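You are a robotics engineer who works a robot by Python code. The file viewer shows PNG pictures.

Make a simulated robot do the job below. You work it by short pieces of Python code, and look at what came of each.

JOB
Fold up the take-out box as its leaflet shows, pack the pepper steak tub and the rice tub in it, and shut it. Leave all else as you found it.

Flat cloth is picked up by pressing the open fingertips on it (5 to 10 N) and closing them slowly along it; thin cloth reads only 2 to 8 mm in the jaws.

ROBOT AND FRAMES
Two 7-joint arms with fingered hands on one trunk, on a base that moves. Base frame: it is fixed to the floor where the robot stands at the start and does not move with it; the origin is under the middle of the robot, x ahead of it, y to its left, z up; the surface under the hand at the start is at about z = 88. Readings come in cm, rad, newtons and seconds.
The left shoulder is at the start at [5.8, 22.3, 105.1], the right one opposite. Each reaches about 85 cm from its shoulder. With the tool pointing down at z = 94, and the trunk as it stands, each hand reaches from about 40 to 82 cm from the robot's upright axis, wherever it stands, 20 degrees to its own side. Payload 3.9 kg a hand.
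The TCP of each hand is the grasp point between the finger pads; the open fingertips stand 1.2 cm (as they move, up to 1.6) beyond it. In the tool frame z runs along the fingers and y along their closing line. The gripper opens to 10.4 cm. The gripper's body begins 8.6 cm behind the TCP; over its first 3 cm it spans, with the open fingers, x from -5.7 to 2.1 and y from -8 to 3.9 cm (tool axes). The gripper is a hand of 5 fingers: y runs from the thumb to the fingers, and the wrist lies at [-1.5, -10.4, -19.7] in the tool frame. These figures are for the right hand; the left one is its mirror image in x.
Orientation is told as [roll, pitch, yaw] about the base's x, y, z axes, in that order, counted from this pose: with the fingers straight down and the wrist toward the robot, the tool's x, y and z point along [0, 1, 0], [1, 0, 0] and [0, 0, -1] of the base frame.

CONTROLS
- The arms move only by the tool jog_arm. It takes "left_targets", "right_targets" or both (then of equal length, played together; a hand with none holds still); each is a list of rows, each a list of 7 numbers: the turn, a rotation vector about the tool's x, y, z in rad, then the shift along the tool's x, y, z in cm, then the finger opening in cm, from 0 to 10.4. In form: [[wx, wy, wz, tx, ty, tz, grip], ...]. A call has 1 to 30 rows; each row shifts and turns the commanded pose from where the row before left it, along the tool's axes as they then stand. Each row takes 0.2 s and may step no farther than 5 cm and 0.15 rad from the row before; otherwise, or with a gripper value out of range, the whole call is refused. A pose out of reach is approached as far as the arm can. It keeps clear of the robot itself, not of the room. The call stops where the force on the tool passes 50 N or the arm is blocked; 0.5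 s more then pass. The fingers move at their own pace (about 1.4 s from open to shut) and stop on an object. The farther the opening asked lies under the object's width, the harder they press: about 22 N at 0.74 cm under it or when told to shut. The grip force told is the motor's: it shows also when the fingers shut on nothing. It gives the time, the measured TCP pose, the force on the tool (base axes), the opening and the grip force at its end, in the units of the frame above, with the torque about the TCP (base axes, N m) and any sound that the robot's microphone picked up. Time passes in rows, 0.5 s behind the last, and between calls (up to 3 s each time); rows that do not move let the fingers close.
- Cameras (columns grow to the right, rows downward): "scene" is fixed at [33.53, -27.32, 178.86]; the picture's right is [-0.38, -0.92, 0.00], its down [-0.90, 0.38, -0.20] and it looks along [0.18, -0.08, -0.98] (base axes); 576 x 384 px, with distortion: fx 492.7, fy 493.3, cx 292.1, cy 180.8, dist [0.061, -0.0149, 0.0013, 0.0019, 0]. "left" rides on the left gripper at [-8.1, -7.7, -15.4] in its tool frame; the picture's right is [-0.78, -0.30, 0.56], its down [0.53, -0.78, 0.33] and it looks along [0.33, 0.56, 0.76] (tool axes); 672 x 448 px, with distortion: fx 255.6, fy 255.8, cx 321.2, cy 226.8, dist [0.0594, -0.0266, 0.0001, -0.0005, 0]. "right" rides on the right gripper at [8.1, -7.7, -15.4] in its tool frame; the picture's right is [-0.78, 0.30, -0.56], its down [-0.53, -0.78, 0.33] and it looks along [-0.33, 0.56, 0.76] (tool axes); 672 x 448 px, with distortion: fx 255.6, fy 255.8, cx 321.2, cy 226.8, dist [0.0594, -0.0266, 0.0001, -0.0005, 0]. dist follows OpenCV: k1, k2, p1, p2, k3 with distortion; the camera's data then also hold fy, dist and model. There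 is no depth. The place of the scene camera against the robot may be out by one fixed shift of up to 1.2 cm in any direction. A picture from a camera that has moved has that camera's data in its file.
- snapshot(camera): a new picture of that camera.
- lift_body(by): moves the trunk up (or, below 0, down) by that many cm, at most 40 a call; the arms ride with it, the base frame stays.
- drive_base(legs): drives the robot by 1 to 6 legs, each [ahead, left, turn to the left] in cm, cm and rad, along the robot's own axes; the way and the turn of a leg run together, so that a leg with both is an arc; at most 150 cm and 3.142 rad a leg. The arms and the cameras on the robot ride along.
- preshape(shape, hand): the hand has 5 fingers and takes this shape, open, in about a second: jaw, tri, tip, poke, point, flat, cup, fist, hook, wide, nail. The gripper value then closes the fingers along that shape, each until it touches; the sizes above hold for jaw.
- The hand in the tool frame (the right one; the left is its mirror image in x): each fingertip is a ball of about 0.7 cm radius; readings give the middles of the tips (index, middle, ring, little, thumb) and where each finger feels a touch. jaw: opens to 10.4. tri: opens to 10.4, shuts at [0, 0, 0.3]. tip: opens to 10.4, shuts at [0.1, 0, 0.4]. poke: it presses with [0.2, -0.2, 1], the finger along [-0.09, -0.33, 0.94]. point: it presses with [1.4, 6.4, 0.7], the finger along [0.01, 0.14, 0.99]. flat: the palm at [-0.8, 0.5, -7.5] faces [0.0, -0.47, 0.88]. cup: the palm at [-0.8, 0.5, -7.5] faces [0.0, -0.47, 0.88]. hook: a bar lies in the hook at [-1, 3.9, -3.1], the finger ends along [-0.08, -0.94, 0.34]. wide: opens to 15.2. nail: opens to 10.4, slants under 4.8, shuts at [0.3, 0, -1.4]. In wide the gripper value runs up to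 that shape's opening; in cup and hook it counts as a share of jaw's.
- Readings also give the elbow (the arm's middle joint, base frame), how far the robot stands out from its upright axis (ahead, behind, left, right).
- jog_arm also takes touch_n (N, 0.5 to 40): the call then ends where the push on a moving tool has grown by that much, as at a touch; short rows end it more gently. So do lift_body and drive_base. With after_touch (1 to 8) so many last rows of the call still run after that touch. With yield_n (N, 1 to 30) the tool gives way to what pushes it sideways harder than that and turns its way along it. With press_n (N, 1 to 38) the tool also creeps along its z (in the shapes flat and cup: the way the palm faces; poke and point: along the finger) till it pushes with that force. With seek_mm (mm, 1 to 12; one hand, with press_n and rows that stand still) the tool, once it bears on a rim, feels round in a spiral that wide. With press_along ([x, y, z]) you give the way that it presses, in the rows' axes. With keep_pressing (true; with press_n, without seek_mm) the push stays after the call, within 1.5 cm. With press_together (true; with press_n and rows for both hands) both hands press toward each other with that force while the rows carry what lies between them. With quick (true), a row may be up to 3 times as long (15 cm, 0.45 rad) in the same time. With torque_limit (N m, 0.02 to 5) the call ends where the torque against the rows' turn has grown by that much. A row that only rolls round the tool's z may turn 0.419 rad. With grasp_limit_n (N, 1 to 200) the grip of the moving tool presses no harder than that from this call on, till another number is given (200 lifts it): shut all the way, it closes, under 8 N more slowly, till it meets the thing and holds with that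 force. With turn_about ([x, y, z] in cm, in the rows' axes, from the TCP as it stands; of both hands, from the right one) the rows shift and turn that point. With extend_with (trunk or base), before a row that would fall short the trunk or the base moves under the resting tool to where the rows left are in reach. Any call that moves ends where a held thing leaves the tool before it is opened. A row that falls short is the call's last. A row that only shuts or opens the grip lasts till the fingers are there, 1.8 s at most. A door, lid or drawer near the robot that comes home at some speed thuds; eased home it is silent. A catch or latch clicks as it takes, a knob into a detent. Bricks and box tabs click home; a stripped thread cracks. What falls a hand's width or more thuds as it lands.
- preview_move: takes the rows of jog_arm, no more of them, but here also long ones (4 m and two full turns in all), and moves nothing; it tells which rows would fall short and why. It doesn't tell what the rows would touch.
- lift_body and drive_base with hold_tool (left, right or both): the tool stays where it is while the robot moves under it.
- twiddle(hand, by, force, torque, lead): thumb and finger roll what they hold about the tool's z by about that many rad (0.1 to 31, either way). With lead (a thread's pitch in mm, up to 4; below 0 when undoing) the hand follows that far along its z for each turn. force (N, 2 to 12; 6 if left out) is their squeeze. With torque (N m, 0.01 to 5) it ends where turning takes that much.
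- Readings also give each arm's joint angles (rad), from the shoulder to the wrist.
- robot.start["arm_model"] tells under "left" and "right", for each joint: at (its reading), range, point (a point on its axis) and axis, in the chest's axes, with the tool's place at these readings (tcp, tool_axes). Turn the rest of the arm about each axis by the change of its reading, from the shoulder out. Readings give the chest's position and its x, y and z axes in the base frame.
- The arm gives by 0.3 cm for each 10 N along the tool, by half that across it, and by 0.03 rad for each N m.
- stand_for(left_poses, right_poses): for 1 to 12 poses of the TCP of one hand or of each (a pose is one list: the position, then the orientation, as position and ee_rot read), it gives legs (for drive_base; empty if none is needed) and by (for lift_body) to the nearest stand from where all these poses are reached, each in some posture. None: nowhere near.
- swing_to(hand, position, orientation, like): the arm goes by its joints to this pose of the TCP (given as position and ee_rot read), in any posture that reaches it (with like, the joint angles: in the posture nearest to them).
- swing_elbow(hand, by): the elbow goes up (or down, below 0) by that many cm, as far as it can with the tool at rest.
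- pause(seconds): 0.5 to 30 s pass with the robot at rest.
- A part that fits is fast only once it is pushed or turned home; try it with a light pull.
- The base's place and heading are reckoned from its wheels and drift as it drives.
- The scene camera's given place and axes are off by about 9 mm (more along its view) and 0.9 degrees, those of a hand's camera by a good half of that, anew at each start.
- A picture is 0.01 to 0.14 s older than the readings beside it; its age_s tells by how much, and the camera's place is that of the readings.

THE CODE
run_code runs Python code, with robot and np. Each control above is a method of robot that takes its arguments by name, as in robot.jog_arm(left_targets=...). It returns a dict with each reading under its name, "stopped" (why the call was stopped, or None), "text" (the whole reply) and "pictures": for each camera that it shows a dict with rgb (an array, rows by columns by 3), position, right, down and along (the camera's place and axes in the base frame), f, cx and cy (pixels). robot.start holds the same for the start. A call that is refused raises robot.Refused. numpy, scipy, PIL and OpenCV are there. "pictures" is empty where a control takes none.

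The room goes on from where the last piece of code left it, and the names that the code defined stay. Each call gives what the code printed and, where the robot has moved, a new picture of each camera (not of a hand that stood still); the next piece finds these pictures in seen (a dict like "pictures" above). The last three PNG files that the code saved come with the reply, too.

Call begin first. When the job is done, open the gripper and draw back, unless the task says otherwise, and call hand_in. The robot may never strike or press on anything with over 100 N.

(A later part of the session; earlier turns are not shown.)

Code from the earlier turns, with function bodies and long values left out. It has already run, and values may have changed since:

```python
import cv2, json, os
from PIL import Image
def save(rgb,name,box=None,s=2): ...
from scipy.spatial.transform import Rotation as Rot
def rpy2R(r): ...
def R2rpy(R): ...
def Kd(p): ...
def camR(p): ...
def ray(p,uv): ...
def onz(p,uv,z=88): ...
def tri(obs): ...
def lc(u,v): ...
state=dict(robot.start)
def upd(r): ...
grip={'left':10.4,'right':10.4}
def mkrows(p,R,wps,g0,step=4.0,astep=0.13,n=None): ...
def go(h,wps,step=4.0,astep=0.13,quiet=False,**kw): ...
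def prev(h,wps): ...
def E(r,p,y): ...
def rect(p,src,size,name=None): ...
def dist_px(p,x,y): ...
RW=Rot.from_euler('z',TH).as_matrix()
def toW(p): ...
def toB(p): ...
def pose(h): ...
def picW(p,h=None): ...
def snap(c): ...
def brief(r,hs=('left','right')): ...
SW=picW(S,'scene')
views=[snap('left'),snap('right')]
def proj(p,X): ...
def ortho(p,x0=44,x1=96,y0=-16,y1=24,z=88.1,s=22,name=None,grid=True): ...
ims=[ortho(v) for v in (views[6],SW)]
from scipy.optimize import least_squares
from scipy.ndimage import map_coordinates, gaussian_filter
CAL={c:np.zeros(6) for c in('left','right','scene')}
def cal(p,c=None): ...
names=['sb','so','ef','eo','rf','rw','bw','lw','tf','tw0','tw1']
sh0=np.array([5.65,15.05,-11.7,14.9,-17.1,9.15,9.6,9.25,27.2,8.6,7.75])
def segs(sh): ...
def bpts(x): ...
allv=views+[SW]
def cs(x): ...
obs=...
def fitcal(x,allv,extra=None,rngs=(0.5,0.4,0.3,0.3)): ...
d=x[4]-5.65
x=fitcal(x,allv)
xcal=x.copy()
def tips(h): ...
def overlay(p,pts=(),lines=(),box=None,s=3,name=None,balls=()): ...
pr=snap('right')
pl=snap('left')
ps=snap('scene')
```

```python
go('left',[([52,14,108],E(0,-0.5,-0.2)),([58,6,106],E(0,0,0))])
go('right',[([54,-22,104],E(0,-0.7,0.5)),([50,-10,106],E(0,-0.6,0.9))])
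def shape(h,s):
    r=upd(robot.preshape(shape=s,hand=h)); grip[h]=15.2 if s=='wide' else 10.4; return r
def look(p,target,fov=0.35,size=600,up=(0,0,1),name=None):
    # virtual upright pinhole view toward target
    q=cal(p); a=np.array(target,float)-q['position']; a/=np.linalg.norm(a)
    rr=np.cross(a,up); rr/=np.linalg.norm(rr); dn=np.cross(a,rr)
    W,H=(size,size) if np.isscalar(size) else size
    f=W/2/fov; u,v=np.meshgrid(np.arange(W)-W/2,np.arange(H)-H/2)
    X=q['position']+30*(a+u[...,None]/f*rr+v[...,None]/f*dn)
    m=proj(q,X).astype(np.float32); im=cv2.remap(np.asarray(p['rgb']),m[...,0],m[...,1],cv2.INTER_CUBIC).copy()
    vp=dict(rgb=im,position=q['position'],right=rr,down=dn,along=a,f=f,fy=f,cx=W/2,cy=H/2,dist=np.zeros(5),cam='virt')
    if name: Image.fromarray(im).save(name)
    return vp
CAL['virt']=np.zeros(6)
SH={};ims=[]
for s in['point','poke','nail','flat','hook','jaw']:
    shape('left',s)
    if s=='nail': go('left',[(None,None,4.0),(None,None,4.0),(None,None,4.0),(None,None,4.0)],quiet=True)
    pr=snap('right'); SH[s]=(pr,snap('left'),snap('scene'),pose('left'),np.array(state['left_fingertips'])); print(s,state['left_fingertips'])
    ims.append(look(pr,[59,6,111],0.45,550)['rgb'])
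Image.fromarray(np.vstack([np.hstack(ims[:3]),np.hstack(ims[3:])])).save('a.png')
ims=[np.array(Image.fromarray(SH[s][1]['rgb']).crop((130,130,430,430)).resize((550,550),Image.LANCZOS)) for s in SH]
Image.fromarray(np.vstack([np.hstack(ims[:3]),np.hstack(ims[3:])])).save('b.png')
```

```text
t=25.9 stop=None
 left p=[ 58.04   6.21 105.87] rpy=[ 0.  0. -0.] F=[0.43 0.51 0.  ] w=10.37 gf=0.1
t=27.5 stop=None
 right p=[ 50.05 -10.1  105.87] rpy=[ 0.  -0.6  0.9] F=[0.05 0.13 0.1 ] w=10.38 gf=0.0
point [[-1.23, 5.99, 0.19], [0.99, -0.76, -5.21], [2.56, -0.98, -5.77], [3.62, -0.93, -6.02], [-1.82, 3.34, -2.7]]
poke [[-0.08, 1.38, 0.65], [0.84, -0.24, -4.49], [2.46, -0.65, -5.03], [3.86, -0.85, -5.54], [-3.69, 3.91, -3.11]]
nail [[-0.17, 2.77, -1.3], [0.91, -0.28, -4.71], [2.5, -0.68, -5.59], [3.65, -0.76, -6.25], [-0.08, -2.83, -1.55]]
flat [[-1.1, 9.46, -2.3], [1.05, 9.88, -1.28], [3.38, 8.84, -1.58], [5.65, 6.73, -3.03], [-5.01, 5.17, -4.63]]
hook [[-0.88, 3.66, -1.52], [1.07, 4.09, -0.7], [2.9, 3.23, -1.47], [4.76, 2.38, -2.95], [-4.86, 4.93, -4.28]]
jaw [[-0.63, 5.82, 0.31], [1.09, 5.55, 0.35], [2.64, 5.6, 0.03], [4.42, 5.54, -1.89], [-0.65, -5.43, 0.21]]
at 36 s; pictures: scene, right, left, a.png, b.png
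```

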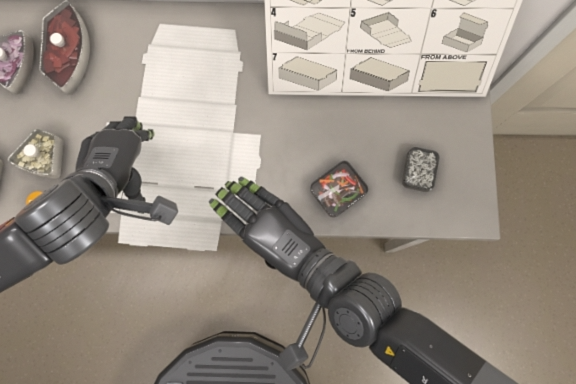

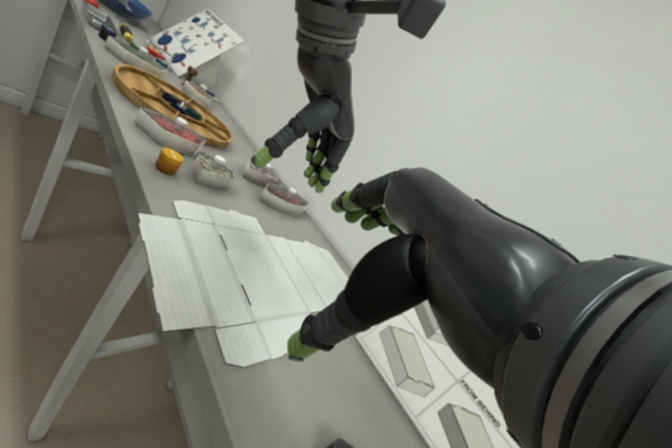

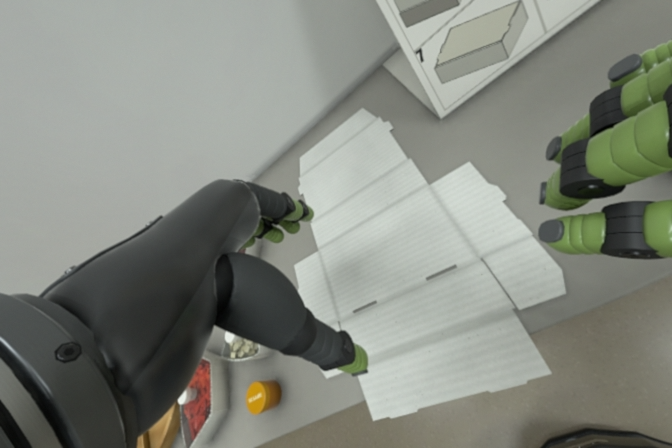

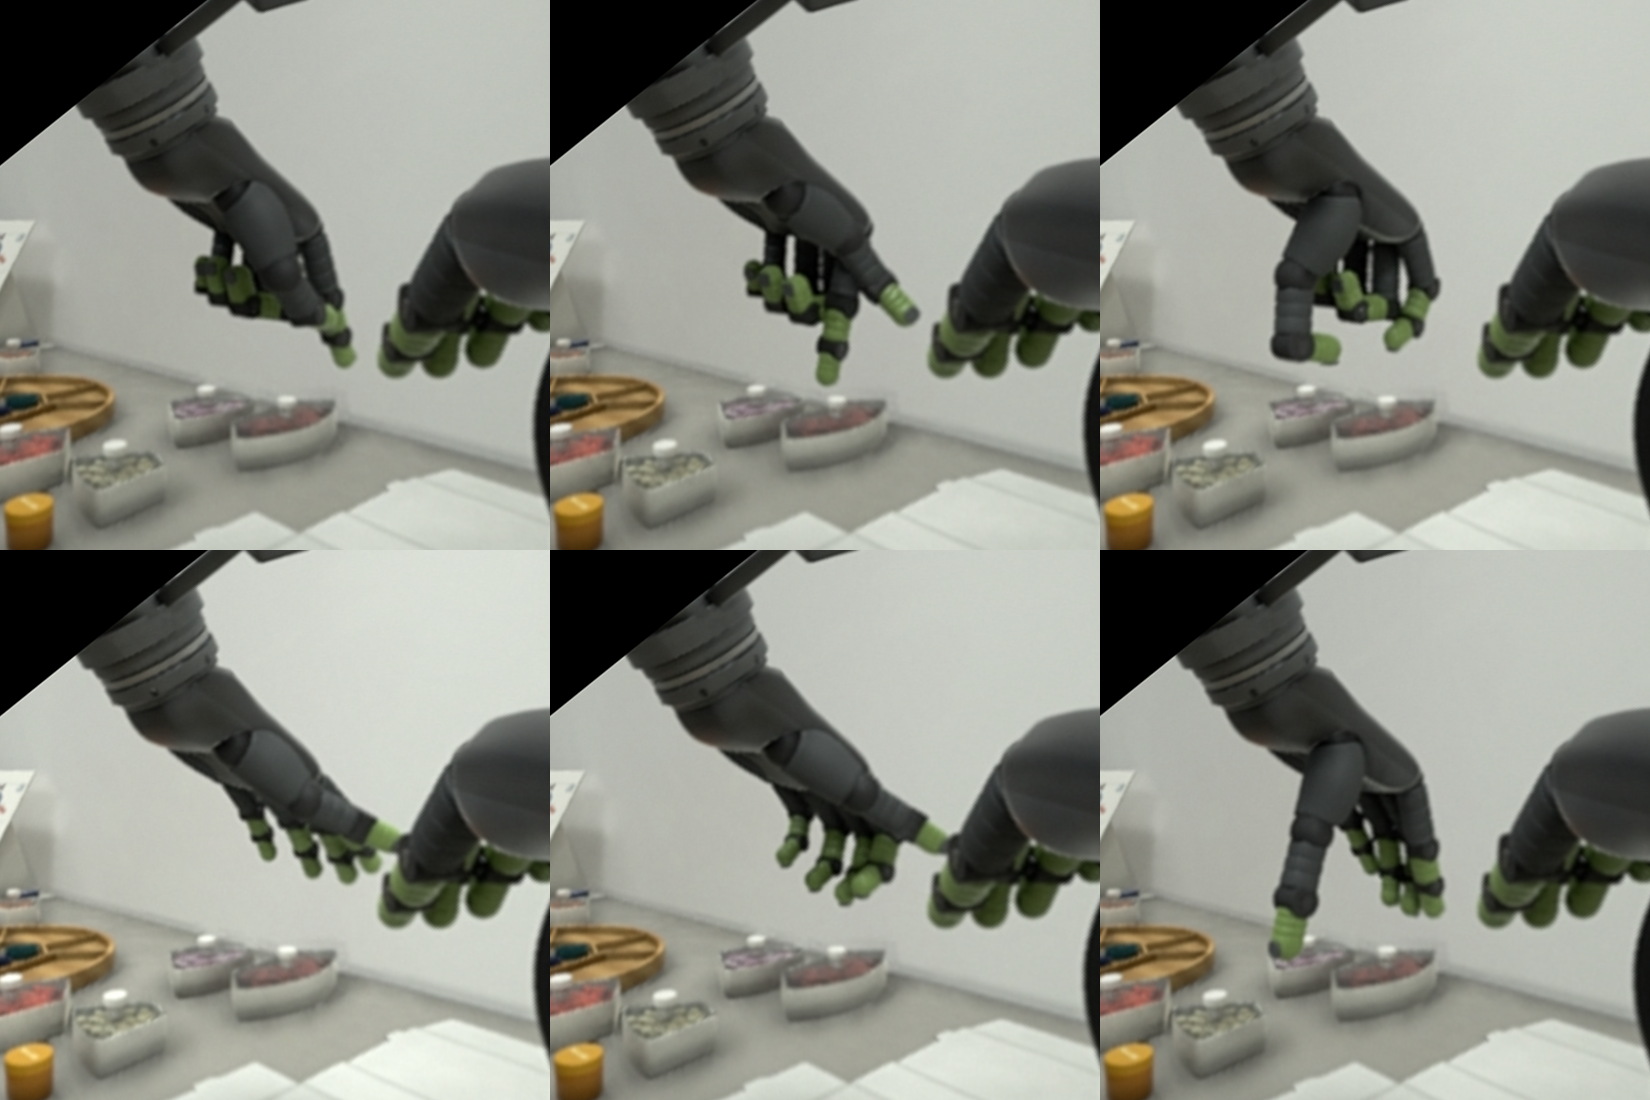

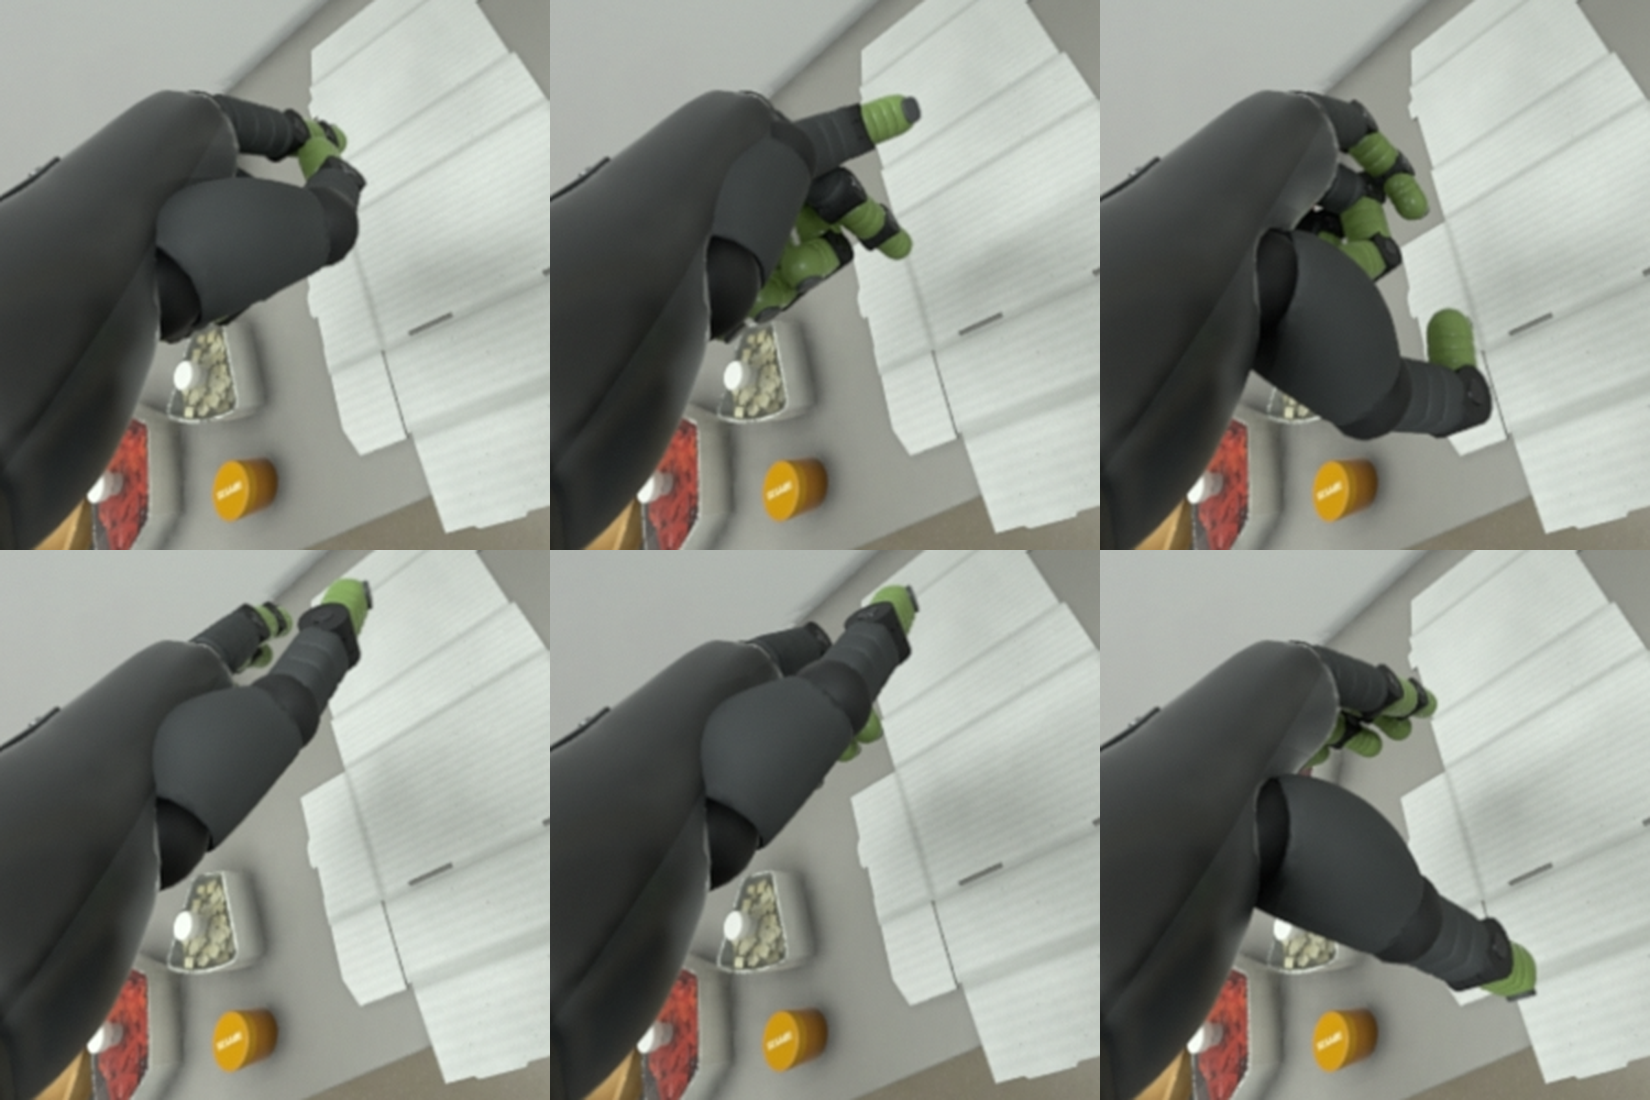

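```python
go('right',[([48,-24,108],E(0,-0.3,0.6))])
BOX=np.array([xcal[0],xcal[1],xcal[2]]); ZT=87.95
def b2w(a,b,z=0,B=None):
    B=BOX if B is None else B; c,s=np.cos(B[2]),np.sin(B[2])
    return np.stack(np.broadcast_arrays(B[0]+c*a-s*b,B[1]+s*a+c*b,ZT+z),-1)
def bortho(p,a0=-19,a1=29,b0=-17,b1=17,z=0.11,s=26):
    u,v=np.meshgrid(np.arange(int((b1-b0)*s)),np.arange(int((a1-a0)*s)))
    m=proj(cal(p),b2w(a1-v/s,b1-u/s,z)).astype(np.float32)
    return cv2.remap(np.asarray(p['rgb']),m[...,0],m[...,1],cv2.INTER_CUBIC)
im=np.mean([bortho(views[i]).astype(float) for i in(2,6)],0); im=np.clip((im-100)*2,0,255).astype(np.uint8)
for a in range(-18,29,2):
    v=int((29-a)*26); cv2.line(im,(0,v),(15,v),(255,0,0),1); cv2.putText(im,str(a),(16,v+4),0,0.4,(255,0,0),1)
    for b in range(-16,17,2): cv2.circle(im,(int((17-b)*26),v),1,(255,0,0),-1)
Image.fromarray(im).save('a.png')
g=np.mean([bortho(views[i]).astype(float) for i in(2,3,6)],0).mean(2)
from scipy.signal import find_peaks
pa=g[:,int(15*26):int(19*26)].mean(1); pk=find_peaks(-pa,prominence=4)[0]; print('a creases',29-pk/26)
pb=g[int(24*26):int(30*26)].mean(0); pk=find_peaks(-pb,prominence=4)[0]; print('b creases',17-pk/26)
pa=g[:,int(10.5*26):int(12.5*26)].mean(1); pk=find_peaks(-pa,prominence=4)[0]; print('slot',29-pk/26)
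pa=g[:,int(3*26):int(6*26)].mean(1); pk=find_peaks(-pa,prominence=3)[0]; print('ear',29-pk/26)
Image.fromarray(np.vstack([ortho(cal(v),44,60,-30,35,87.95,22) for v in (views[2],views[3],SW)])).save('b.png')
```

```text
t=37.8 stop=None
 right p=[ 47.87 -23.91 108.32] rpy=[ 0.   -0.31  0.6 ] F=[ 0.01  0.22 -0.2 ] w=10.38 gf=0.0
a creases [ 22.54  11.35   5.92  -4.85  -6.08  -7.42  -8.19 -10.5  -11.88 -14.31 -15.08 -15.85]
b creases [ 9.65 -9.62]
slot [ 22.5   11.31   5.85  -1.77  -5.58  -7.42  -8.19  -8.96  -9.77 -11.88 -14.19 -17.62]
ear [  6.08  -3.08  -8.81  -9.54 -11.92 -15.81]
at 38 s; pictures: scene, right, left, a.png, b.png
```

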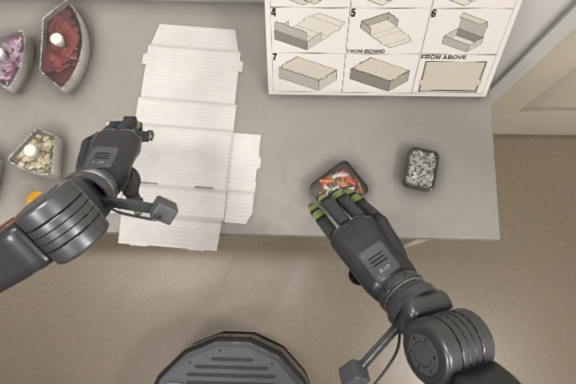

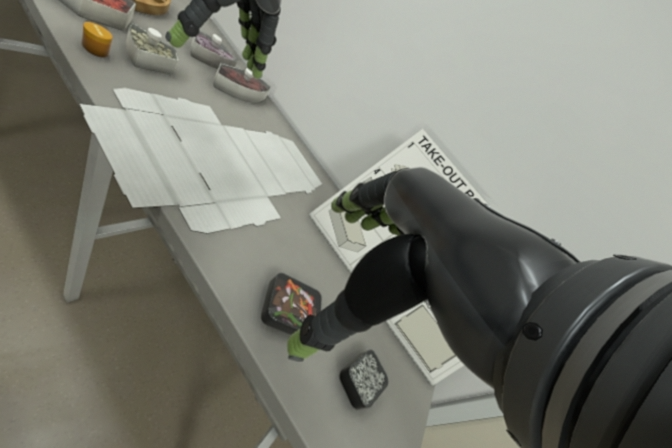

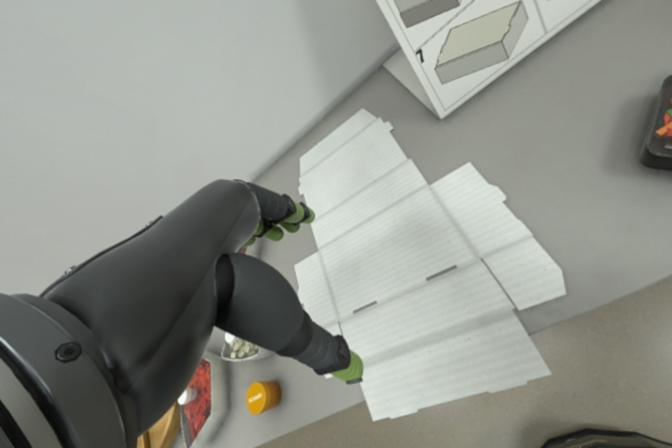

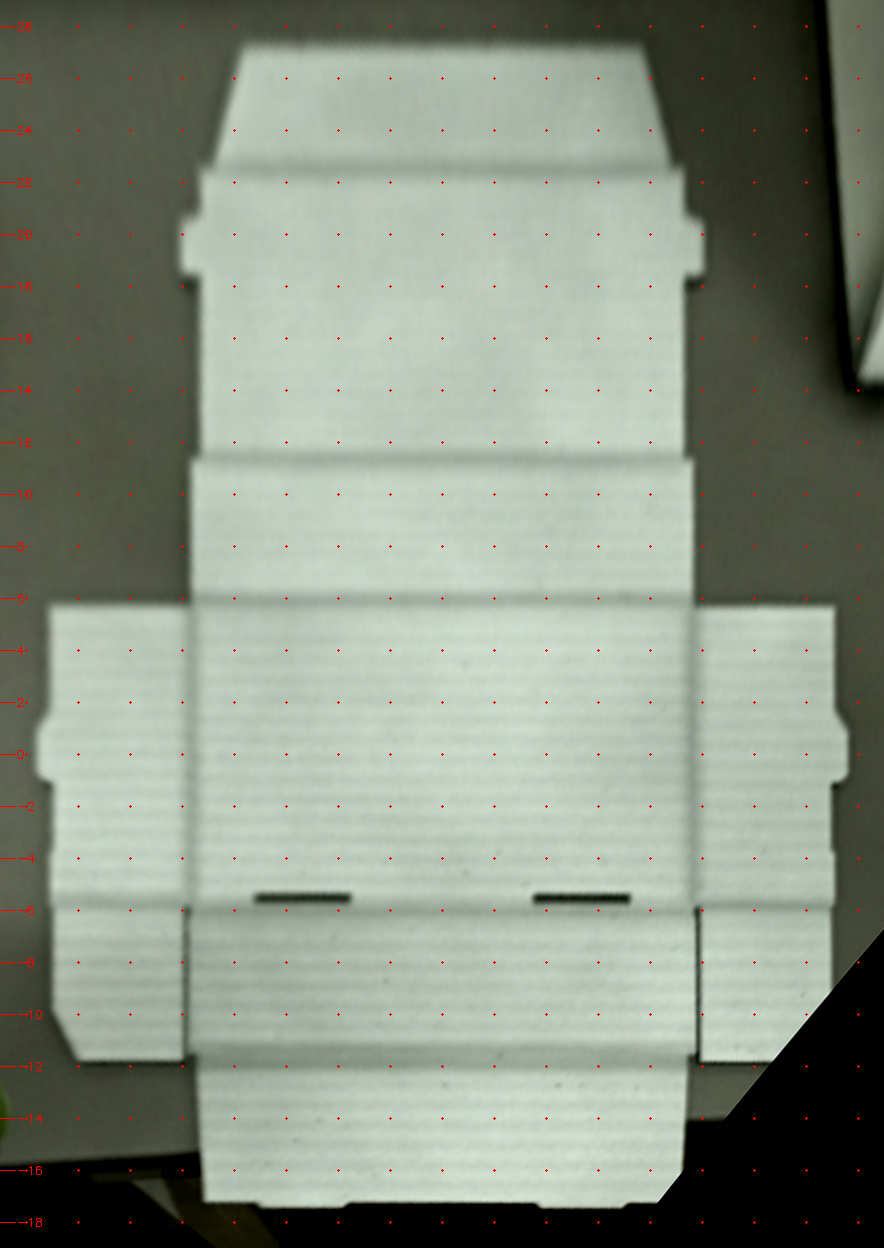

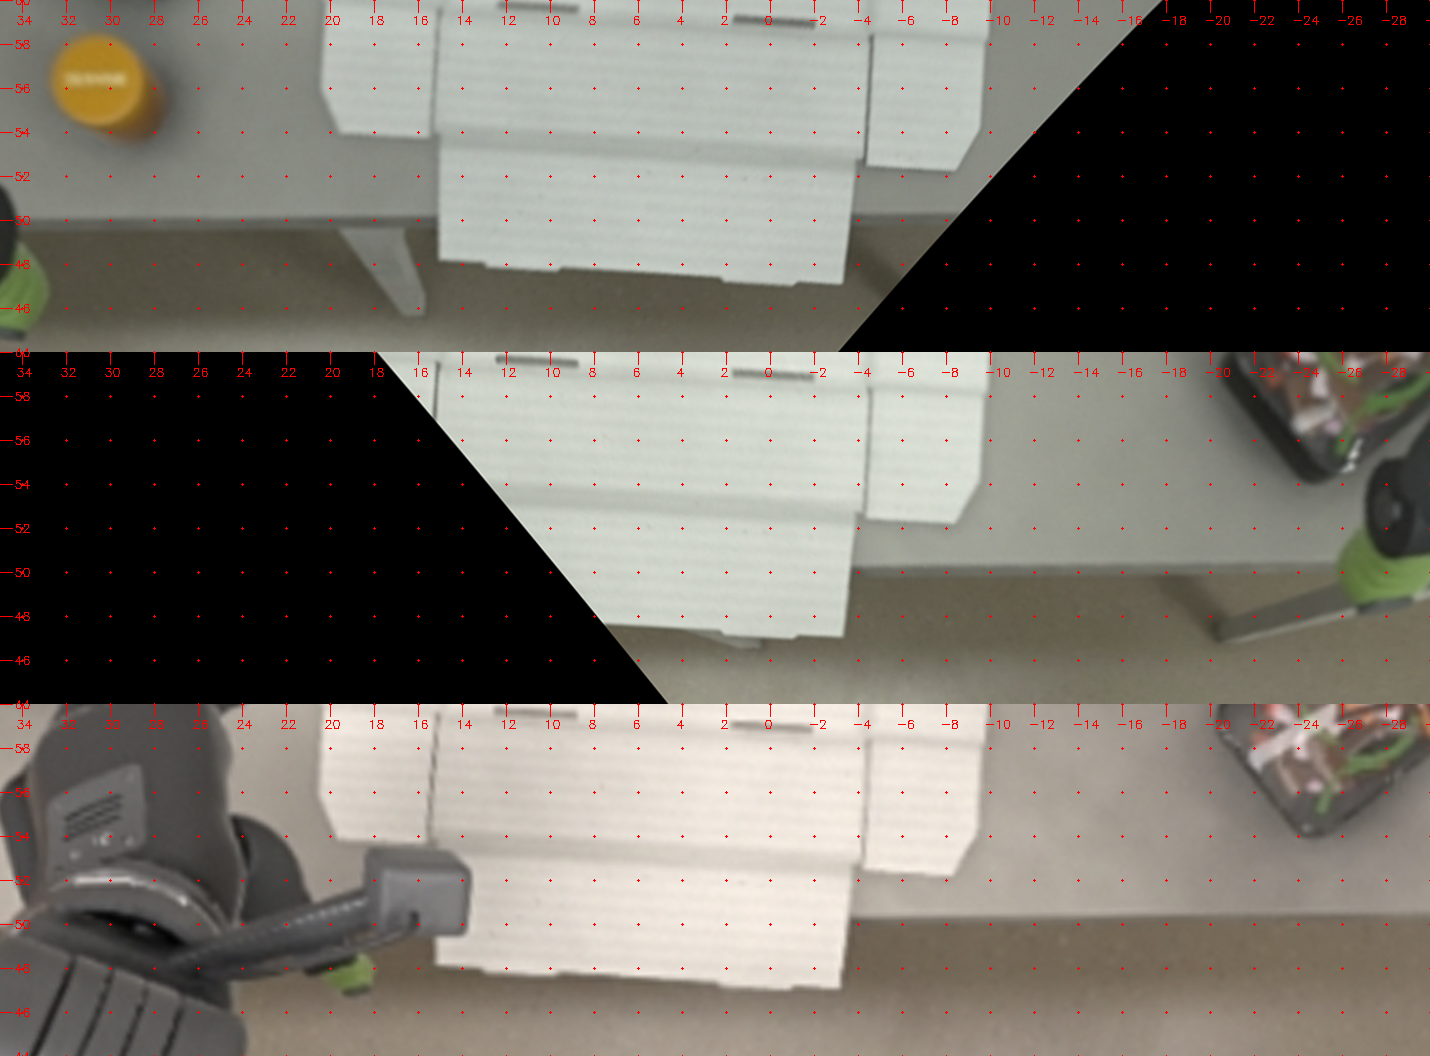

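```python
def Rx(t): return Rot.from_rotvec([t,0,0]).as_matrix()
def Ry(t): return Rot.from_rotvec([0,t,0]).as_matrix()
def Rz(t): return Rot.from_rotvec([0,0,t]).as_matrix()
ANG=dict(sL=0,sR=0,eL=0,eR=0,f=0,r=0,bk=0,lid=0,tk=0)
def panels(A=None,B=None):
    A={k:np.radians(v) for k,v in {**ANG,**(A or {})}.items()}; B=BOX if B is None else B
    def T(R,c): 
        M=np.eye(4);M[:3,:3]=R;M[:3,3]=np.array(c)-R@np.array(c,float);return M
    M0=np.eye(4);M0[:3,:3]=Rz(B[2]);M0[:3,3]=[B[0],B[1],ZT+0.08]
    out={}
    def add(n,M,pts): out[n]=(np.c_[np.array(pts,float),np.zeros(len(pts)),np.ones(len(pts))]@M.T)[:,:3]
    sym=lambda h:h+[(a,-b) for a,b in h[::-1]]
    add('base',M0,sym([(5.9,9.63),(-5.95,9.63)]))
    for s,n in((1,'L'),(-1,'R')):
        Ms=M0@T(Rx(s*A['s'+n]),[0,s*9.63,0]); add('s'+n,Ms,[(a,s*b) for a,b in[(5.68,9.63),(5.68,15.1),(1.6,15.1),(0.9,15.6),(-1,15.6),(-1,15),(-3.7,15),(-3.7,15.1),(-5.75,15.1),(-5.75,9.63)]])
        Me=Ms@T(Ry(A['e'+n]),[-5.75,0,0]); add('e'+n,Me,[(a,s*b) for a,b in[(-5.75,9.9),(-5.75,15),(-9.9,15),(-11.82,14),(-11.82,9.9)]])
    Mf=M0@T(Ry(A['f']),[-5.95,0,0]); add('f',Mf,sym([(-5.95,9.7),(-11.35,9.7)]))
    Mr=Mf@T(Ry(A['r']/2),[-11.35,0,0])@T(Ry(A['r']/2),[-11.8,0,0]); add('r',Mr,sym([(-11.8,9.45),(-17.25,9.2),(-17.25,7.1),(-17.45,7),(-17.45,3.8),(-17.25,3.6)]))
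    Mb=M0@T(Ry(-A['bk']),[5.9,0,0]); add('bk',Mb,sym([(5.9,9.65),(11.35,9.65)]))
    Ml=Mb@T(Ry(-A['lid']),[11.35,0,0]); add('lid',Ml,sym([(11.35,9.3),(18.4,9.3),(18.4,10.05),(20.6,10.05),(20.6,9.3),(22.5,9.3)]))
    Mt=Ml@T(Ry(-A['tk']),[22.5,0,0]); add('tk',Mt,sym([(22.5,8.8),(27.2,7.7)]))
    return out
def blines(A=None,B=None,only=None):
    return [(P_[i],P_[(i+1)%len(P_)]) for n,P_ in panels(A,B).items() if only is None or n in only for i in range(len(P_))]
def touch(h,d,n=2.5,step=0.4,**kw):
    p,R=pose(h); return go(h,[(p+np.array(d,float),)],step=step,touch_n=n,**kw)
def still(h,k=3,quiet=False,**kw):
    r=upd(robot.jog_arm(**{h+'_targets':[[0,0,0,0,0,0,float(grip[h])]]*k},**kw))
    if not quiet: brief(r,(h,))
    return r
RL=E(0,0,-0.9+BOX[2])
go('left',[(b2w(1.2,1.5,8),RL,5.0),(b2w(1.2,1.5,2.5),RL)])
print(state['left_fingertips'],state['left_joint angles'])
touch('left',[0,0,-2.2],n=3,step=0.2)
print(tips('left'))
```

```text
t=40.3 stop=None
 left p=[66.06  6.31 90.68] rpy=[-0.    0.   -0.96] F=[ 0.32 -0.73 -0.4 ] w=4.98 gf=0.0
[[-0.63, 3.18, 0.39], [1.03, 3.17, 0.41], [2.63, 3.3, 0.03], [4.28, 3.46, -1.21], [0.04, -3.32, 0.21]] [1.283, 0.22, -1.019, 0.808, 1.332, -1.103, -0.543]
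t=42.5 stop=stopped in row 8 (left hand): the force on the tool changed by as much as was asked; the commanded pose now lies on the row's line, as far along as the tool got
 left p=[66.13  6.4  89.32] rpy=[ 0.   -0.   -0.96] F=[ 0.53 -0.97  0.4 ] w=5.03 gf=0.1
  | left_touch: [-, [0.75, 3.13, 1.19], -, -, -]
  | stopped in row 8 (left hand): the force on the tool changed by as much as was asked; the commanded pose now lies on the row's line, as far along as the tool got
[[67.45  3.44 88.93]
 [68.8   4.41 88.91]
 [70.18  5.22 89.3 ]
 [71.62  6.05 90.54]
 [64.25  9.14 89.11]]
at 42 s; pictures: scene, left
```

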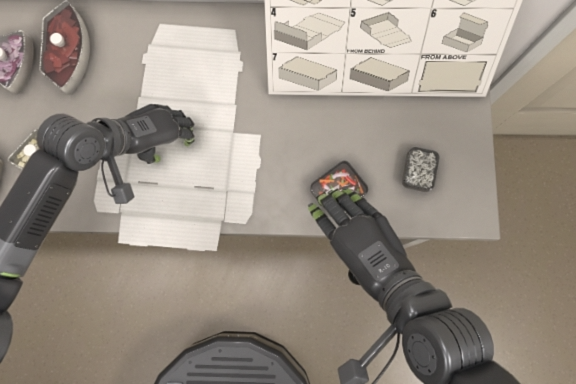

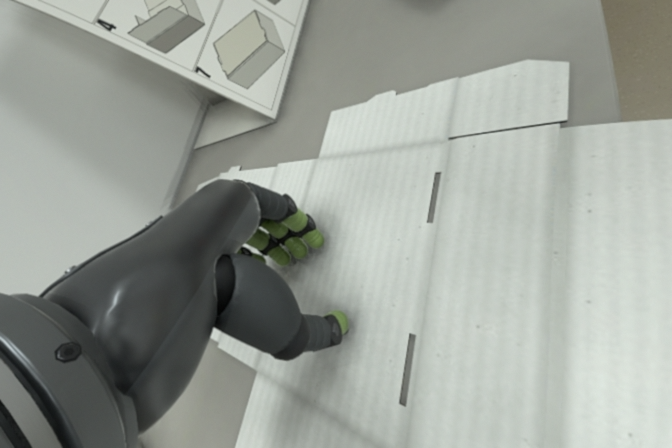

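```python
ZT=87.98
still('left',5,press_n=5)
p,R=pose('left')
def slide(h,Bnew,press=5,step=0.8,**kw):
    global BOX
    p,R=pose(h); dth=Bnew[2]-BOX[2]
    q=Rz(dth)@(p-[BOX[0],BOX[1],0])+[Bnew[0],Bnew[1],0]
    r=go(h,[(q,Rz(dth)@R)],step=step,astep=0.05,press_n=press,**kw); BOX=np.array(Bnew,float); return r
slide('left',[59,3,-0.03])
pl=snap('left'); overlay(pl,lines=blines(),s=2,name='a.png');
```

```text
t=43.6 stop=None
 left p=[66.24  6.26 89.26] rpy=[ 0.   -0.01 -0.95] F=[1.18 0.29 6.4 ] w=5.04 gf=0.0
  | left_mean force: [0.25, -0.2, 3.81]
  | left_touch: [-, [0.81, 3.1, 1.21], -, -, [-0.41, -3.67, 1.18]]
  | right_mean force: [0.09, 0.01, -0.04]
t=45.8 stop=None
 left p=[60.39  4.62 89.36] rpy=[ 0.01 -0.   -0.92] F=[2.72 0.52 5.1 ] w=5.03 gf=0.0
  | left_touch: [-, [0.7, 3.17, 1.26], -, -, [-0.47, -3.7, 1.19]]
at 46 s; pictures: scene, left, a.png
```

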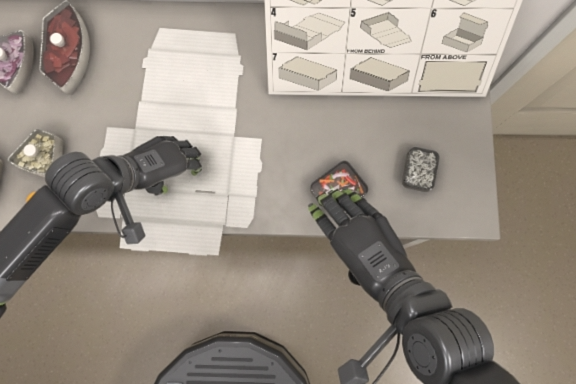

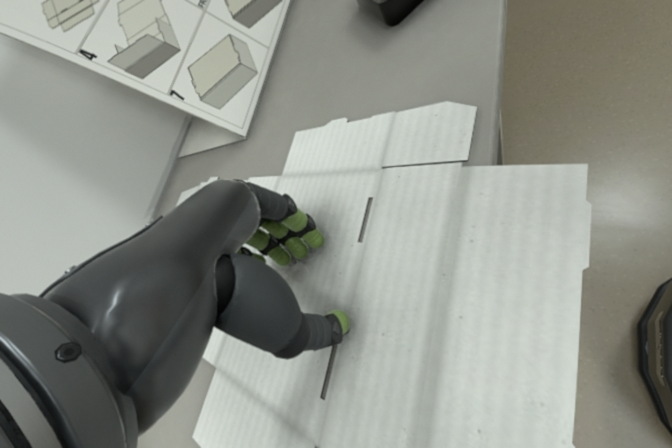

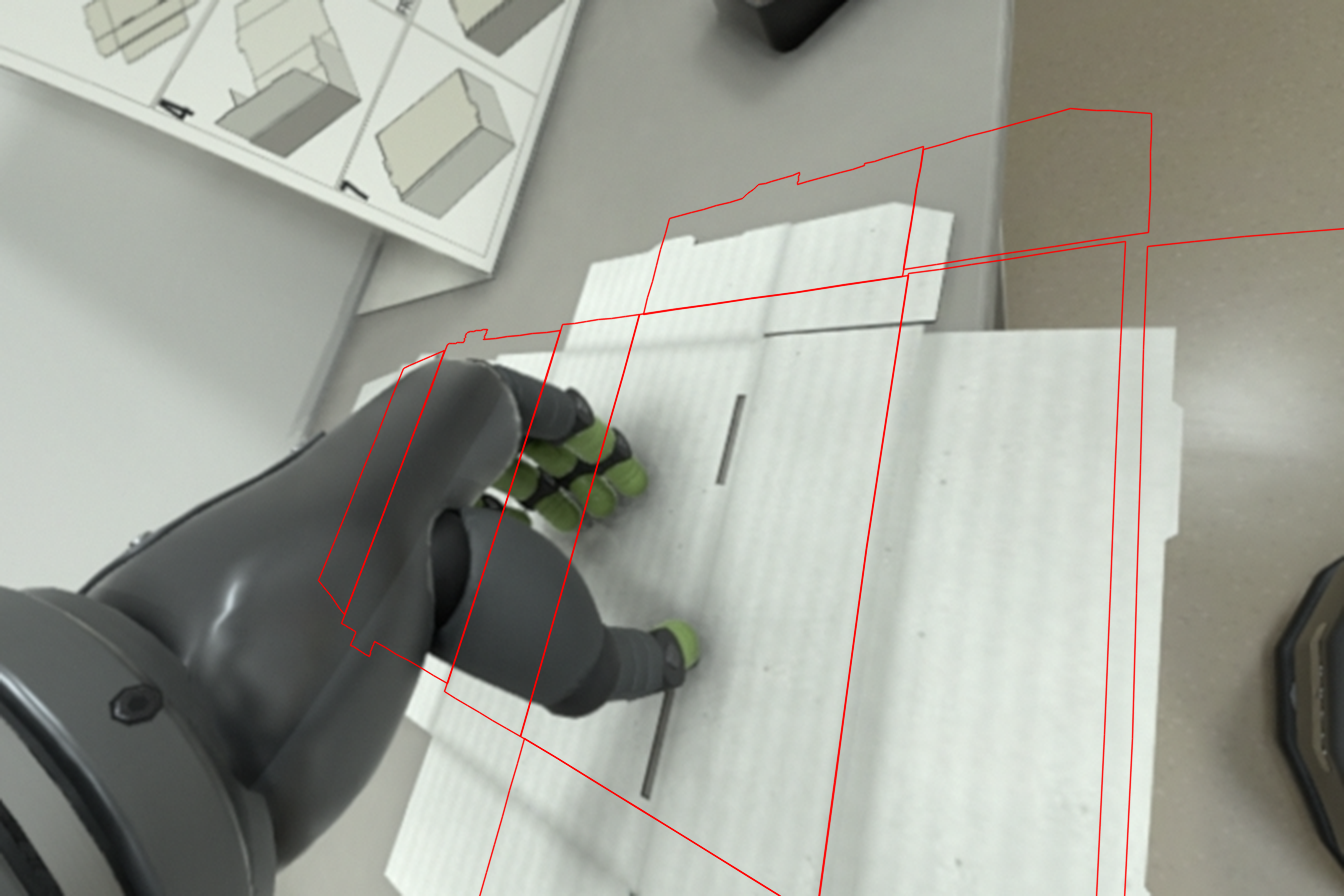

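```python
p,R=pose('left'); go('left',[(p+[0,0,6],),([56,16,103],E(0,0,-0.4))])
def occl(Pn,o,X):
    # True where segment o->X crosses a panel before X
    hid=np.zeros(len(X),bool)
    for n,Q in Pn.items():
        c=Q.mean(0); U,S_,Vt=np.linalg.svd(Q-c); nn=Vt[2]; d=X-o; den=d@nn
        t=((c-o)@nn)/np.where(abs(den)<1e-6,1e-6,den); L=np.linalg.norm(d,axis=1)
        H=o+d*t[:,None]; uv=(H-c)@Vt[:2].T; poly=((Q-c)@Vt[:2].T).astype(np.float32)
        for i in np.where((t>0)&((1-t)*L>0.5))[0]:
            if cv2.pointPolygonTest(poly,(float(uv[i,0]),float(uv[i,1])),True)>0.05: hid[i]=True
    return hid
def edgepts(A,B,only=None,ds=0.9):
    X=[];T=[]
    for a,b in blines(A,B,only):
        L=np.linalg.norm(b-a); k=int(L/ds+1e-3)
        if L<1.3: continue
        for t in (np.arange(k)+.5)/k: X.append(a+(b-a)*t);T.append((b-a)/L)
    return np.array(X),np.array(T)
def fitbox(pics,free=('x','y','th'),only=None,rngs=(1.2,0.6,0.3,0.2),commit=True,gmin=4):
    global BOX
    def unpack(v):
        B=BOX.copy();A=dict(ANG)
        for k,t in zip(free,v):
            if k in('x','y'): B['xy'.index(k)]=t
            elif k=='th': B[2]=t/10
            else: A[k]=t*10
        return A,B
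    v=np.array([BOX['xy'.index(k)] if k in('x','y') else BOX[2]*10 if k=='th' else ANG[k]/10 for k in free],float); v0=v.copy()
    for rng in rngs:
        A,B=unpack(v); X,T=edgepts(A,B,only); Pn=panels(A,B); obs=[]
        for p in pics:
            q=cal(p); g=gaussian_filter(np.asarray(p['rgb'],float).mean(2),0.6); hid=occl(Pn,q['position'],X)
            u0=proj(q,X); d=proj(q,X+0.1*T)-u0; n=np.c_[-d[:,1],d[:,0]]/(np.linalg.norm(d,axis=1)[:,None]+1e-9); ob=[]
            for i in np.where(~hid)[0]:
                dep=(X[i]-q['position'])@q['along']
                if dep<3: continue
                w=max(2.5,rng*q['f']/dep); ts=np.arange(-w,w+.01,0.25); uv=u0[i]+ts[:,None]*n[i]
                if uv.min()<2 or uv[:,0].max()>g.shape[1]-3 or uv[:,1].max()>g.shape[0]-3: continue
                pr=map_coordinates(g,[uv[:,1],uv[:,0]],order=1)
                if pr.max()<130: continue
                gr=gaussian_filter(abs(np.gradient(pr))*4,2); k=np.argmax(gr)
                if gr[k]<gmin or k==0 or k==len(gr)-1: continue
                ob.append((i,*uv[k],*n[i],min(gr[k],20)/20))
            obs.append((q,np.array(ob)))
        def res(v):
            X,_=edgepts(*unpack(v),only)
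            return np.concatenate([((proj(q,X[ob[:,0].astype(int)])-ob[:,1:3])*ob[:,3:5]).sum(1)*ob[:,5] for q,ob in obs if len(ob)]+[(v-v0)*0.05])
        s=least_squares(res,v,loss='cauchy',f_scale=max(0.7,rng*2)); v=s.x
    A,B=unpack(v); print('fit',B.round(3),{k:round(A[k]) for k in free if k in A},'n',len(s.fun),'med',np.median(abs(s.fun)).round(2))
    if commit: BOX=B; ANG.update(A)
    return A,B
BOX=np.array([63.9,4.7,-0.05])
pl=snap('left');pr=snap('right');ps=snap('scene')
fitbox([pl,pr,ps]); overlay(ps,lines=blines(),box=(60,0,320,300),s=3,name='a.png')
tp=b2w(-16.2,-1,0.08)
prev('right',[([42,-18,98],E(0,-0.9,0.6)),(tp+[-6,-2,0],E(0,-1.45,0.3)),(tp,),(tp+[-10.5,-3,0],)])
```

```text
t=47.9 stop=None
 left p=[ 55.9   15.83 102.72] rpy=[-0.01  0.   -0.4 ] F=[-0.07  0.41  0.4 ] w=5.00 gf=0.1
fit [63.93  4.63 -0.05] {} n 949 med 0.44
right hand would fall short: row 3, 4, 5, 6, 7, 8 (row 3: joint 1, 2 at its end (1 is at the shoulder); short by 3.9 cm and 0.105 rad; another posture of the arm reaches the last pose; with extend_with the robot looks for a place from which the rows are in reach)
right fingertips at the last pose, as now bent (base frame): [[38.2, -6.9, 94.0], [38.1, -8.6, 94.0], [37.5, -10.3, 94.1], [35.5, -11.5, 94.1], [36.6, -7.3, 82.4]]
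at 48 s; pictures: scene, left, a.png
```

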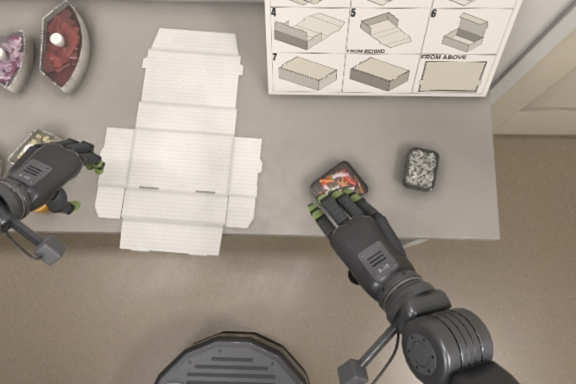

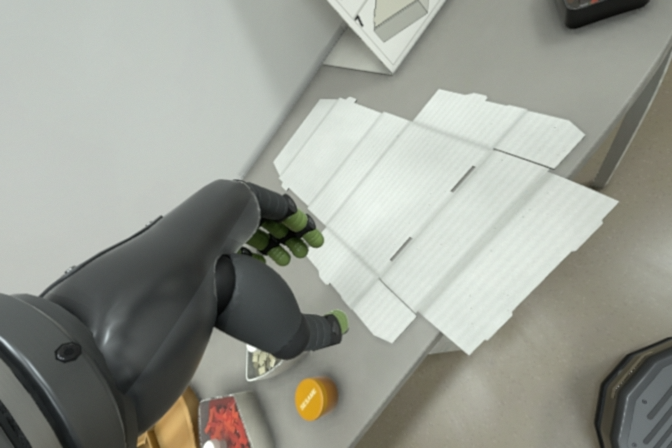

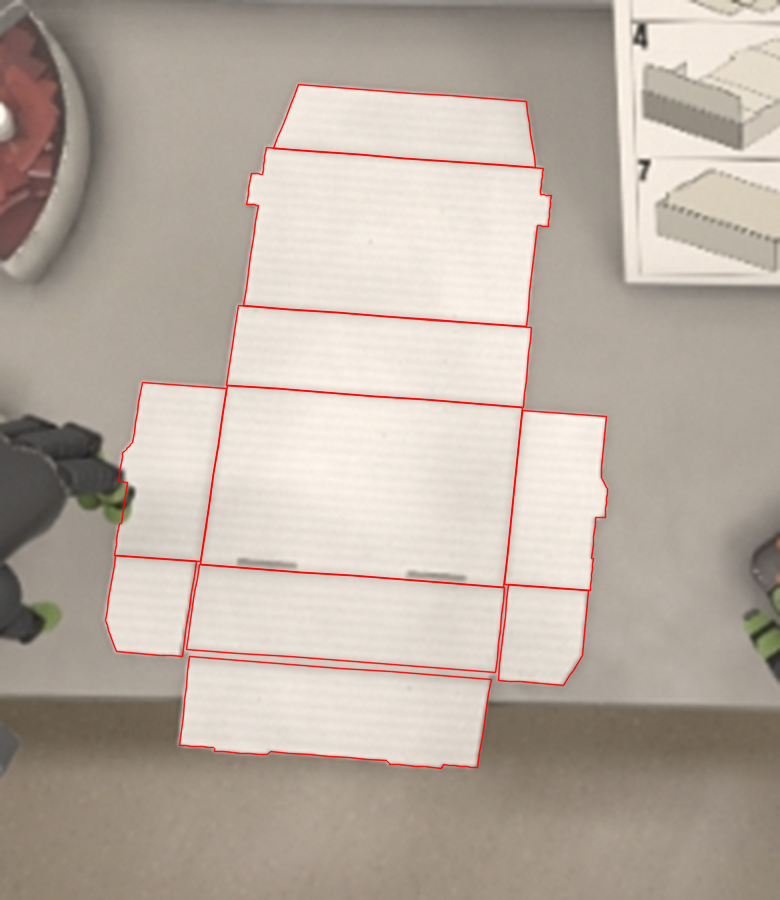

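```python
AM=robot.start['arm_model']
def chest(): return toW(state['chest position']),RW.T@np.array(state['chest axes']).T
def fk(h,q,C=None):
    m=AM[h]; c,Rc=C if C is not None else chest()
    R=Rc.copy();t=c.copy();pts=[];axs=[]
    for i in range(7):
        a=np.array(m['axis'][i]);a=a/np.linalg.norm(a);p=np.array(m['point'][i])
        pts.append(R@p+t);axs.append(R@a)
        d=q[i]-m['at'][i];K=np.array([[0,-a[2],a[1]],[a[2],0,-a[0]],[-a[1],a[0],0]]);Ri=np.eye(3)+np.sin(d)*K+(1-np.cos(d))*K@K
        t=t+R@(p-Ri@p);R=R@Ri
    return R@np.array(m['tcp'])+t,R@np.array(m['tool_axes']).T,np.array(pts),np.array(axs)
def ik(h,p,R,q0,C=None,it=60,center=0.0):
    rg=np.array(AM[h]['range']);q=np.array(q0,float)
    for k in range(it):
        P_,R_,pts,axs=fk(h,q,C); e=np.r_[(p-P_)/30,Rot.from_matrix(R@R_.T).as_rotvec()]
        J=np.r_[np.cross(axs,P_-pts).T/30,axs.T]
        Ji=J.T@np.linalg.inv(J@J.T+0.002*np.eye(6)); dq=Ji@e
        if center and k<it-10:
            u=(q-rg.mean(1))/(np.diff(rg)[:,0]/2); dq+=(np.eye(7)-Ji@J)@(-center*u**5)
        elif np.linalg.norm(e)<1e-3: break
        q=np.clip(q+dq*min(1,0.4/(abs(dq).max()+1e-9)),rg[:,0],rg[:,1])
    P_,R_,pts,_=fk(h,q,C)
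    return q,np.linalg.norm(p-P_)+30*np.linalg.norm(Rot.from_matrix(R@R_.T).as_rotvec()),min((q-rg[:,0]).min(),(rg[:,1]-q).min()),pts[3]
def iks(h,p,R,C=None,n=16,top=4):
    rg=np.array(AM[h]['range']);rs=np.random.RandomState(0);out=[]
    for i in range(n):
        q,e,m,el=ik(h,np.array(p,float),R,state[h+'_joint angles'] if i==0 else rs.uniform(rg[:,0],rg[:,1]),C,center=0.3)
        if e<0.5 and all(abs(q-o[0]).max()>0.3 for o in out): out.append((q,m,el))
    out.sort(key=lambda o:-o[1]); return out[:top]
for h in('left','right'): print(fk(h,state[h+'_joint angles'])[0],pose(h)[0],state[h+'_joint angles'])
print(chest())
IDX={'right':np.array([1.35,6.25,0.1]),'left':np.array([-1.35,6.25,0.1])}
def at(h,tip,R,off=None): return np.array(tip,float)-R@(IDX[h] if off is None else np.array(off,float))
c,Rc=chest()
for back in(0,10,18):
    C=(c-[back,0,0],Rc); print('back',back)
    for nm,p,R in [('pinch0',tp,E(0,-1.45,0.3)),('pinch1',tp+[-10.5,-3,0],E(0,-1.45,0.3)),('lift',at('right',[48,-12,86.5],E(0,-0.8,0.7)),E(0,-0.8,0.7)),('push',at('right',[52,-6,92],E(0,-0.4,0.9)),E(0,-0.4,0.9)),('down',[55,0,90],E(0,0,0.9))]:
        print(' ',nm,[(o[0].round(1).tolist(),round(o[1],2),o[2].round().tolist()) for o in iks('right',p,R,C,top=2)])
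```

```text
[ 55.85  15.89 102.75] [ 55.9   15.83 102.72] [1.279, 0.675, -0.955, 1.695, 1.059, -1.414, 0.456]
[ 47.75 -23.63 108.35] [ 47.85 -23.81 108.07] [-0.311, 2.313, 0.154, 2.061, -0.468, 0.115, 2.545]
(array([ -1.57,   0.27, 118.03]), array([[ 1.  ,  0.  ,  0.04],
       [-0.  ,  1.  , -0.  ],
       [-0.04,  0.  ,  1.  ]]))
back 0
  pinch0 [([0.5, 0.3, -1.4, 1.5, -1.8, -1.2, 2.2], np.float64(0.7), [17.0, -30.0, 90.0]), ([0.2, 0.2, -1.0, 1.5, 1.0, 0.9, -0.8], np.float64(0.58), [10.0, -26.0, 86.0])]
  pinch1 [([0.3, 0.4, -1.4, 1.7, -1.9, -1.3, 2.1], np.float64(0.75), [11.0, -34.0, 89.0]), ([-0.1, 0.3, -0.9, 1.7, 0.7, 0.9, -0.8], np.float64(0.67), [-1.0, -29.0, 86.0])]
  lift [([0.1, 0.9, -0.7, 1.8, 0.3, 0.1, 0.5], np.float64(0.68), [6.0, -47.0, 97.0]), ([-0.1, 0.5, -0.2, 1.8, 1.7, -0.5, -1.3], np.float64(0.68), [1.0, -38.0, 89.0])]
  push [([0.4, 0.5, -0.3, 1.9, 1.1, -1.1, -0.5], np.float64(0.63), [14.0, -36.0, 91.0]), ([0.9, 0.9, -1.1, 1.9, 1.2, -0.5, -0.1], np.float64(0.63), [18.0, -47.0, 105.0])]
  down [([1.1, 0.3, -1.0, 1.5, 1.0, -1.2, -0.0], np.float64(0.73), [30.0, -31.0, 103.0]), ([0.8, 0.1, -0.6, 1.5, -2.4, 1.4, 2.9], np.float64(0.1), [27.0, -24.0, 97.0])]
back 10
  pinch0 [([0.7, 0.2, -1.4, 1.1, -1.7, -1.2, 2.4], np.float64(0.59), [13.0, -26.0, 93.0]), ([0.4, 0.1, -0.9, 1.1, 0.9, 0.9, -0.6], np.float64(0.46), [6.0, -22.0, 88.0])]
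  pinch1 [([0.5, 0.4, -1.4, 1.5, -1.8, -1.2, 2.2], np.float64(0.78), [6.0, -32.0, 90.0]), ([0.1, 0.2, -0.8, 1.5, 0.8, 0.8, -0.7], np.float64(0.61), [-3.0, -27.0, 86.0])]
  lift [([0.6, 0.8, -1.0, 1.5, 0.4, 0.2, 0.6], np.float64(1.01), [5.0, -45.0, 99.0]), ([0.4, 0.7, -0.7, 1.5, -0.6, 0.3, 1.4], np.float64(1.01), [3.0, -42.0, 95.0])]
  push [([1.0, 0.7, -1.0, 1.4, 1.5, -0.6, -0.5], np.float64(1.06), [14.0, -41.0, 103.0]), ([1.4, 0.8, -1.7, 1.4, 2.0, -0.3, -0.7], np.float64(0.85), [16.0, -43.0, 112.0])]
  down [([1.2, 0.1, -0.9, 0.8, 1.1, -1.1, -0.4], np.float64(0.5), [23.0, -24.0, 107.0]), ([1.1, 0.0, -0.6, 0.8, 0.9, -1.2, -0.5], np.float64(0.41), [22.0, -21.0, 105.0])]
back 18
  pinch0 [([0.7, -0.1, -1.0, 0.7, 0.9, 1.0, -0.4], np.float64(0.35), [6.0, -18.0, 93.0]), ([0.9, -0.0, -1.5, 0.7, -1.7, -1.1, 2.7], np.float64(0.31), [9.0, -20.0, 96.0])]
  pinch1 [([0.7, 0.3, -1.4, 1.3, -1.7, -1.2, 2.4], np.float64(0.65), [3.0, -30.0, 92.0]), ([0.4, 0.2, -0.9, 1.3, 1.0, 0.9, -0.7], np.float64(0.59), [-3.0, -26.0, 88.0])]
  lift [([0.9, 0.7, -1.3, 1.1, 0.3, 0.4, 0.7], np.float64(1.08), [4.0, -41.0, 101.0]), ([0.7, 0.6, -0.9, 1.1, -0.3, 0.4, 1.2], np.float64(1.02), [2.0, -39.0, 97.0])]
  push [([1.3, 0.5, -1.5, 1.0, -0.9, 0.5, 2.1], np.float64(0.88), [12.0, -37.0, 110.0]), ([1.2, 0.5, -1.3, 1.0, 2.0, -0.6, -0.9], np.float64(0.84), [12.0, -37.0, 108.0])]
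  down []
at 48 s; pictures: none, as the robot has not moved
```

```python
def swing(h,p,R,like=None):
    kw={} if like is None else dict(like=[float(t) for t in like])
    r=upd(robot.swing_to(hand=h,position=toB(p).tolist(),orientation=R2rpy(RW@R).tolist(),**kw)); brief(r,(h,)); print('  q',state[h+'_joint angles'],'elbow',toW(state[h+'_elbow'])); return r
p=np.array([42,-16,102.]);R=E(0,-1.0,0.5)
q,e,m,el=ik('right',p,R,[0.2,0.4,-0.9,1.8,0.8,0.6,-0.5]);print(q,e,m,el)
swing('right',p,R,q)
RP=E(0,-1.5,0.25)
prev('right',[(tp+[-6,-2,0],RP),(tp,),(tp+[-10.5,-3,0],)])
```

```text
[-0.15  0.25  0.14  2.42  0.97 -0.69 -0.47] 0.02941111358855529 0.08957348509416452 [ -1.54 -30.36  86.51]
t=52.7 stop=None
 right p=[ 41.9  -15.93 102.03] rpy=[ 0.01 -1.    0.49] F=[0.14 0.17 0.5 ] w=10.38 gf=0.1
  q [0.215, 1.246, -0.689, 2.429, 2.3, 0.538, -1.316] elbow [  5.71 -52.53 106.57]
every row is in reach
right fingertips at the last pose, as now bent (base frame): [[37.8, -7.1, 93.7], [37.7, -8.8, 93.8], [37.0, -10.4, 93.8], [34.9, -11.6, 93.8], [36.8, -7.6, 82.1]]
at 53 s; pictures: scene, right
```

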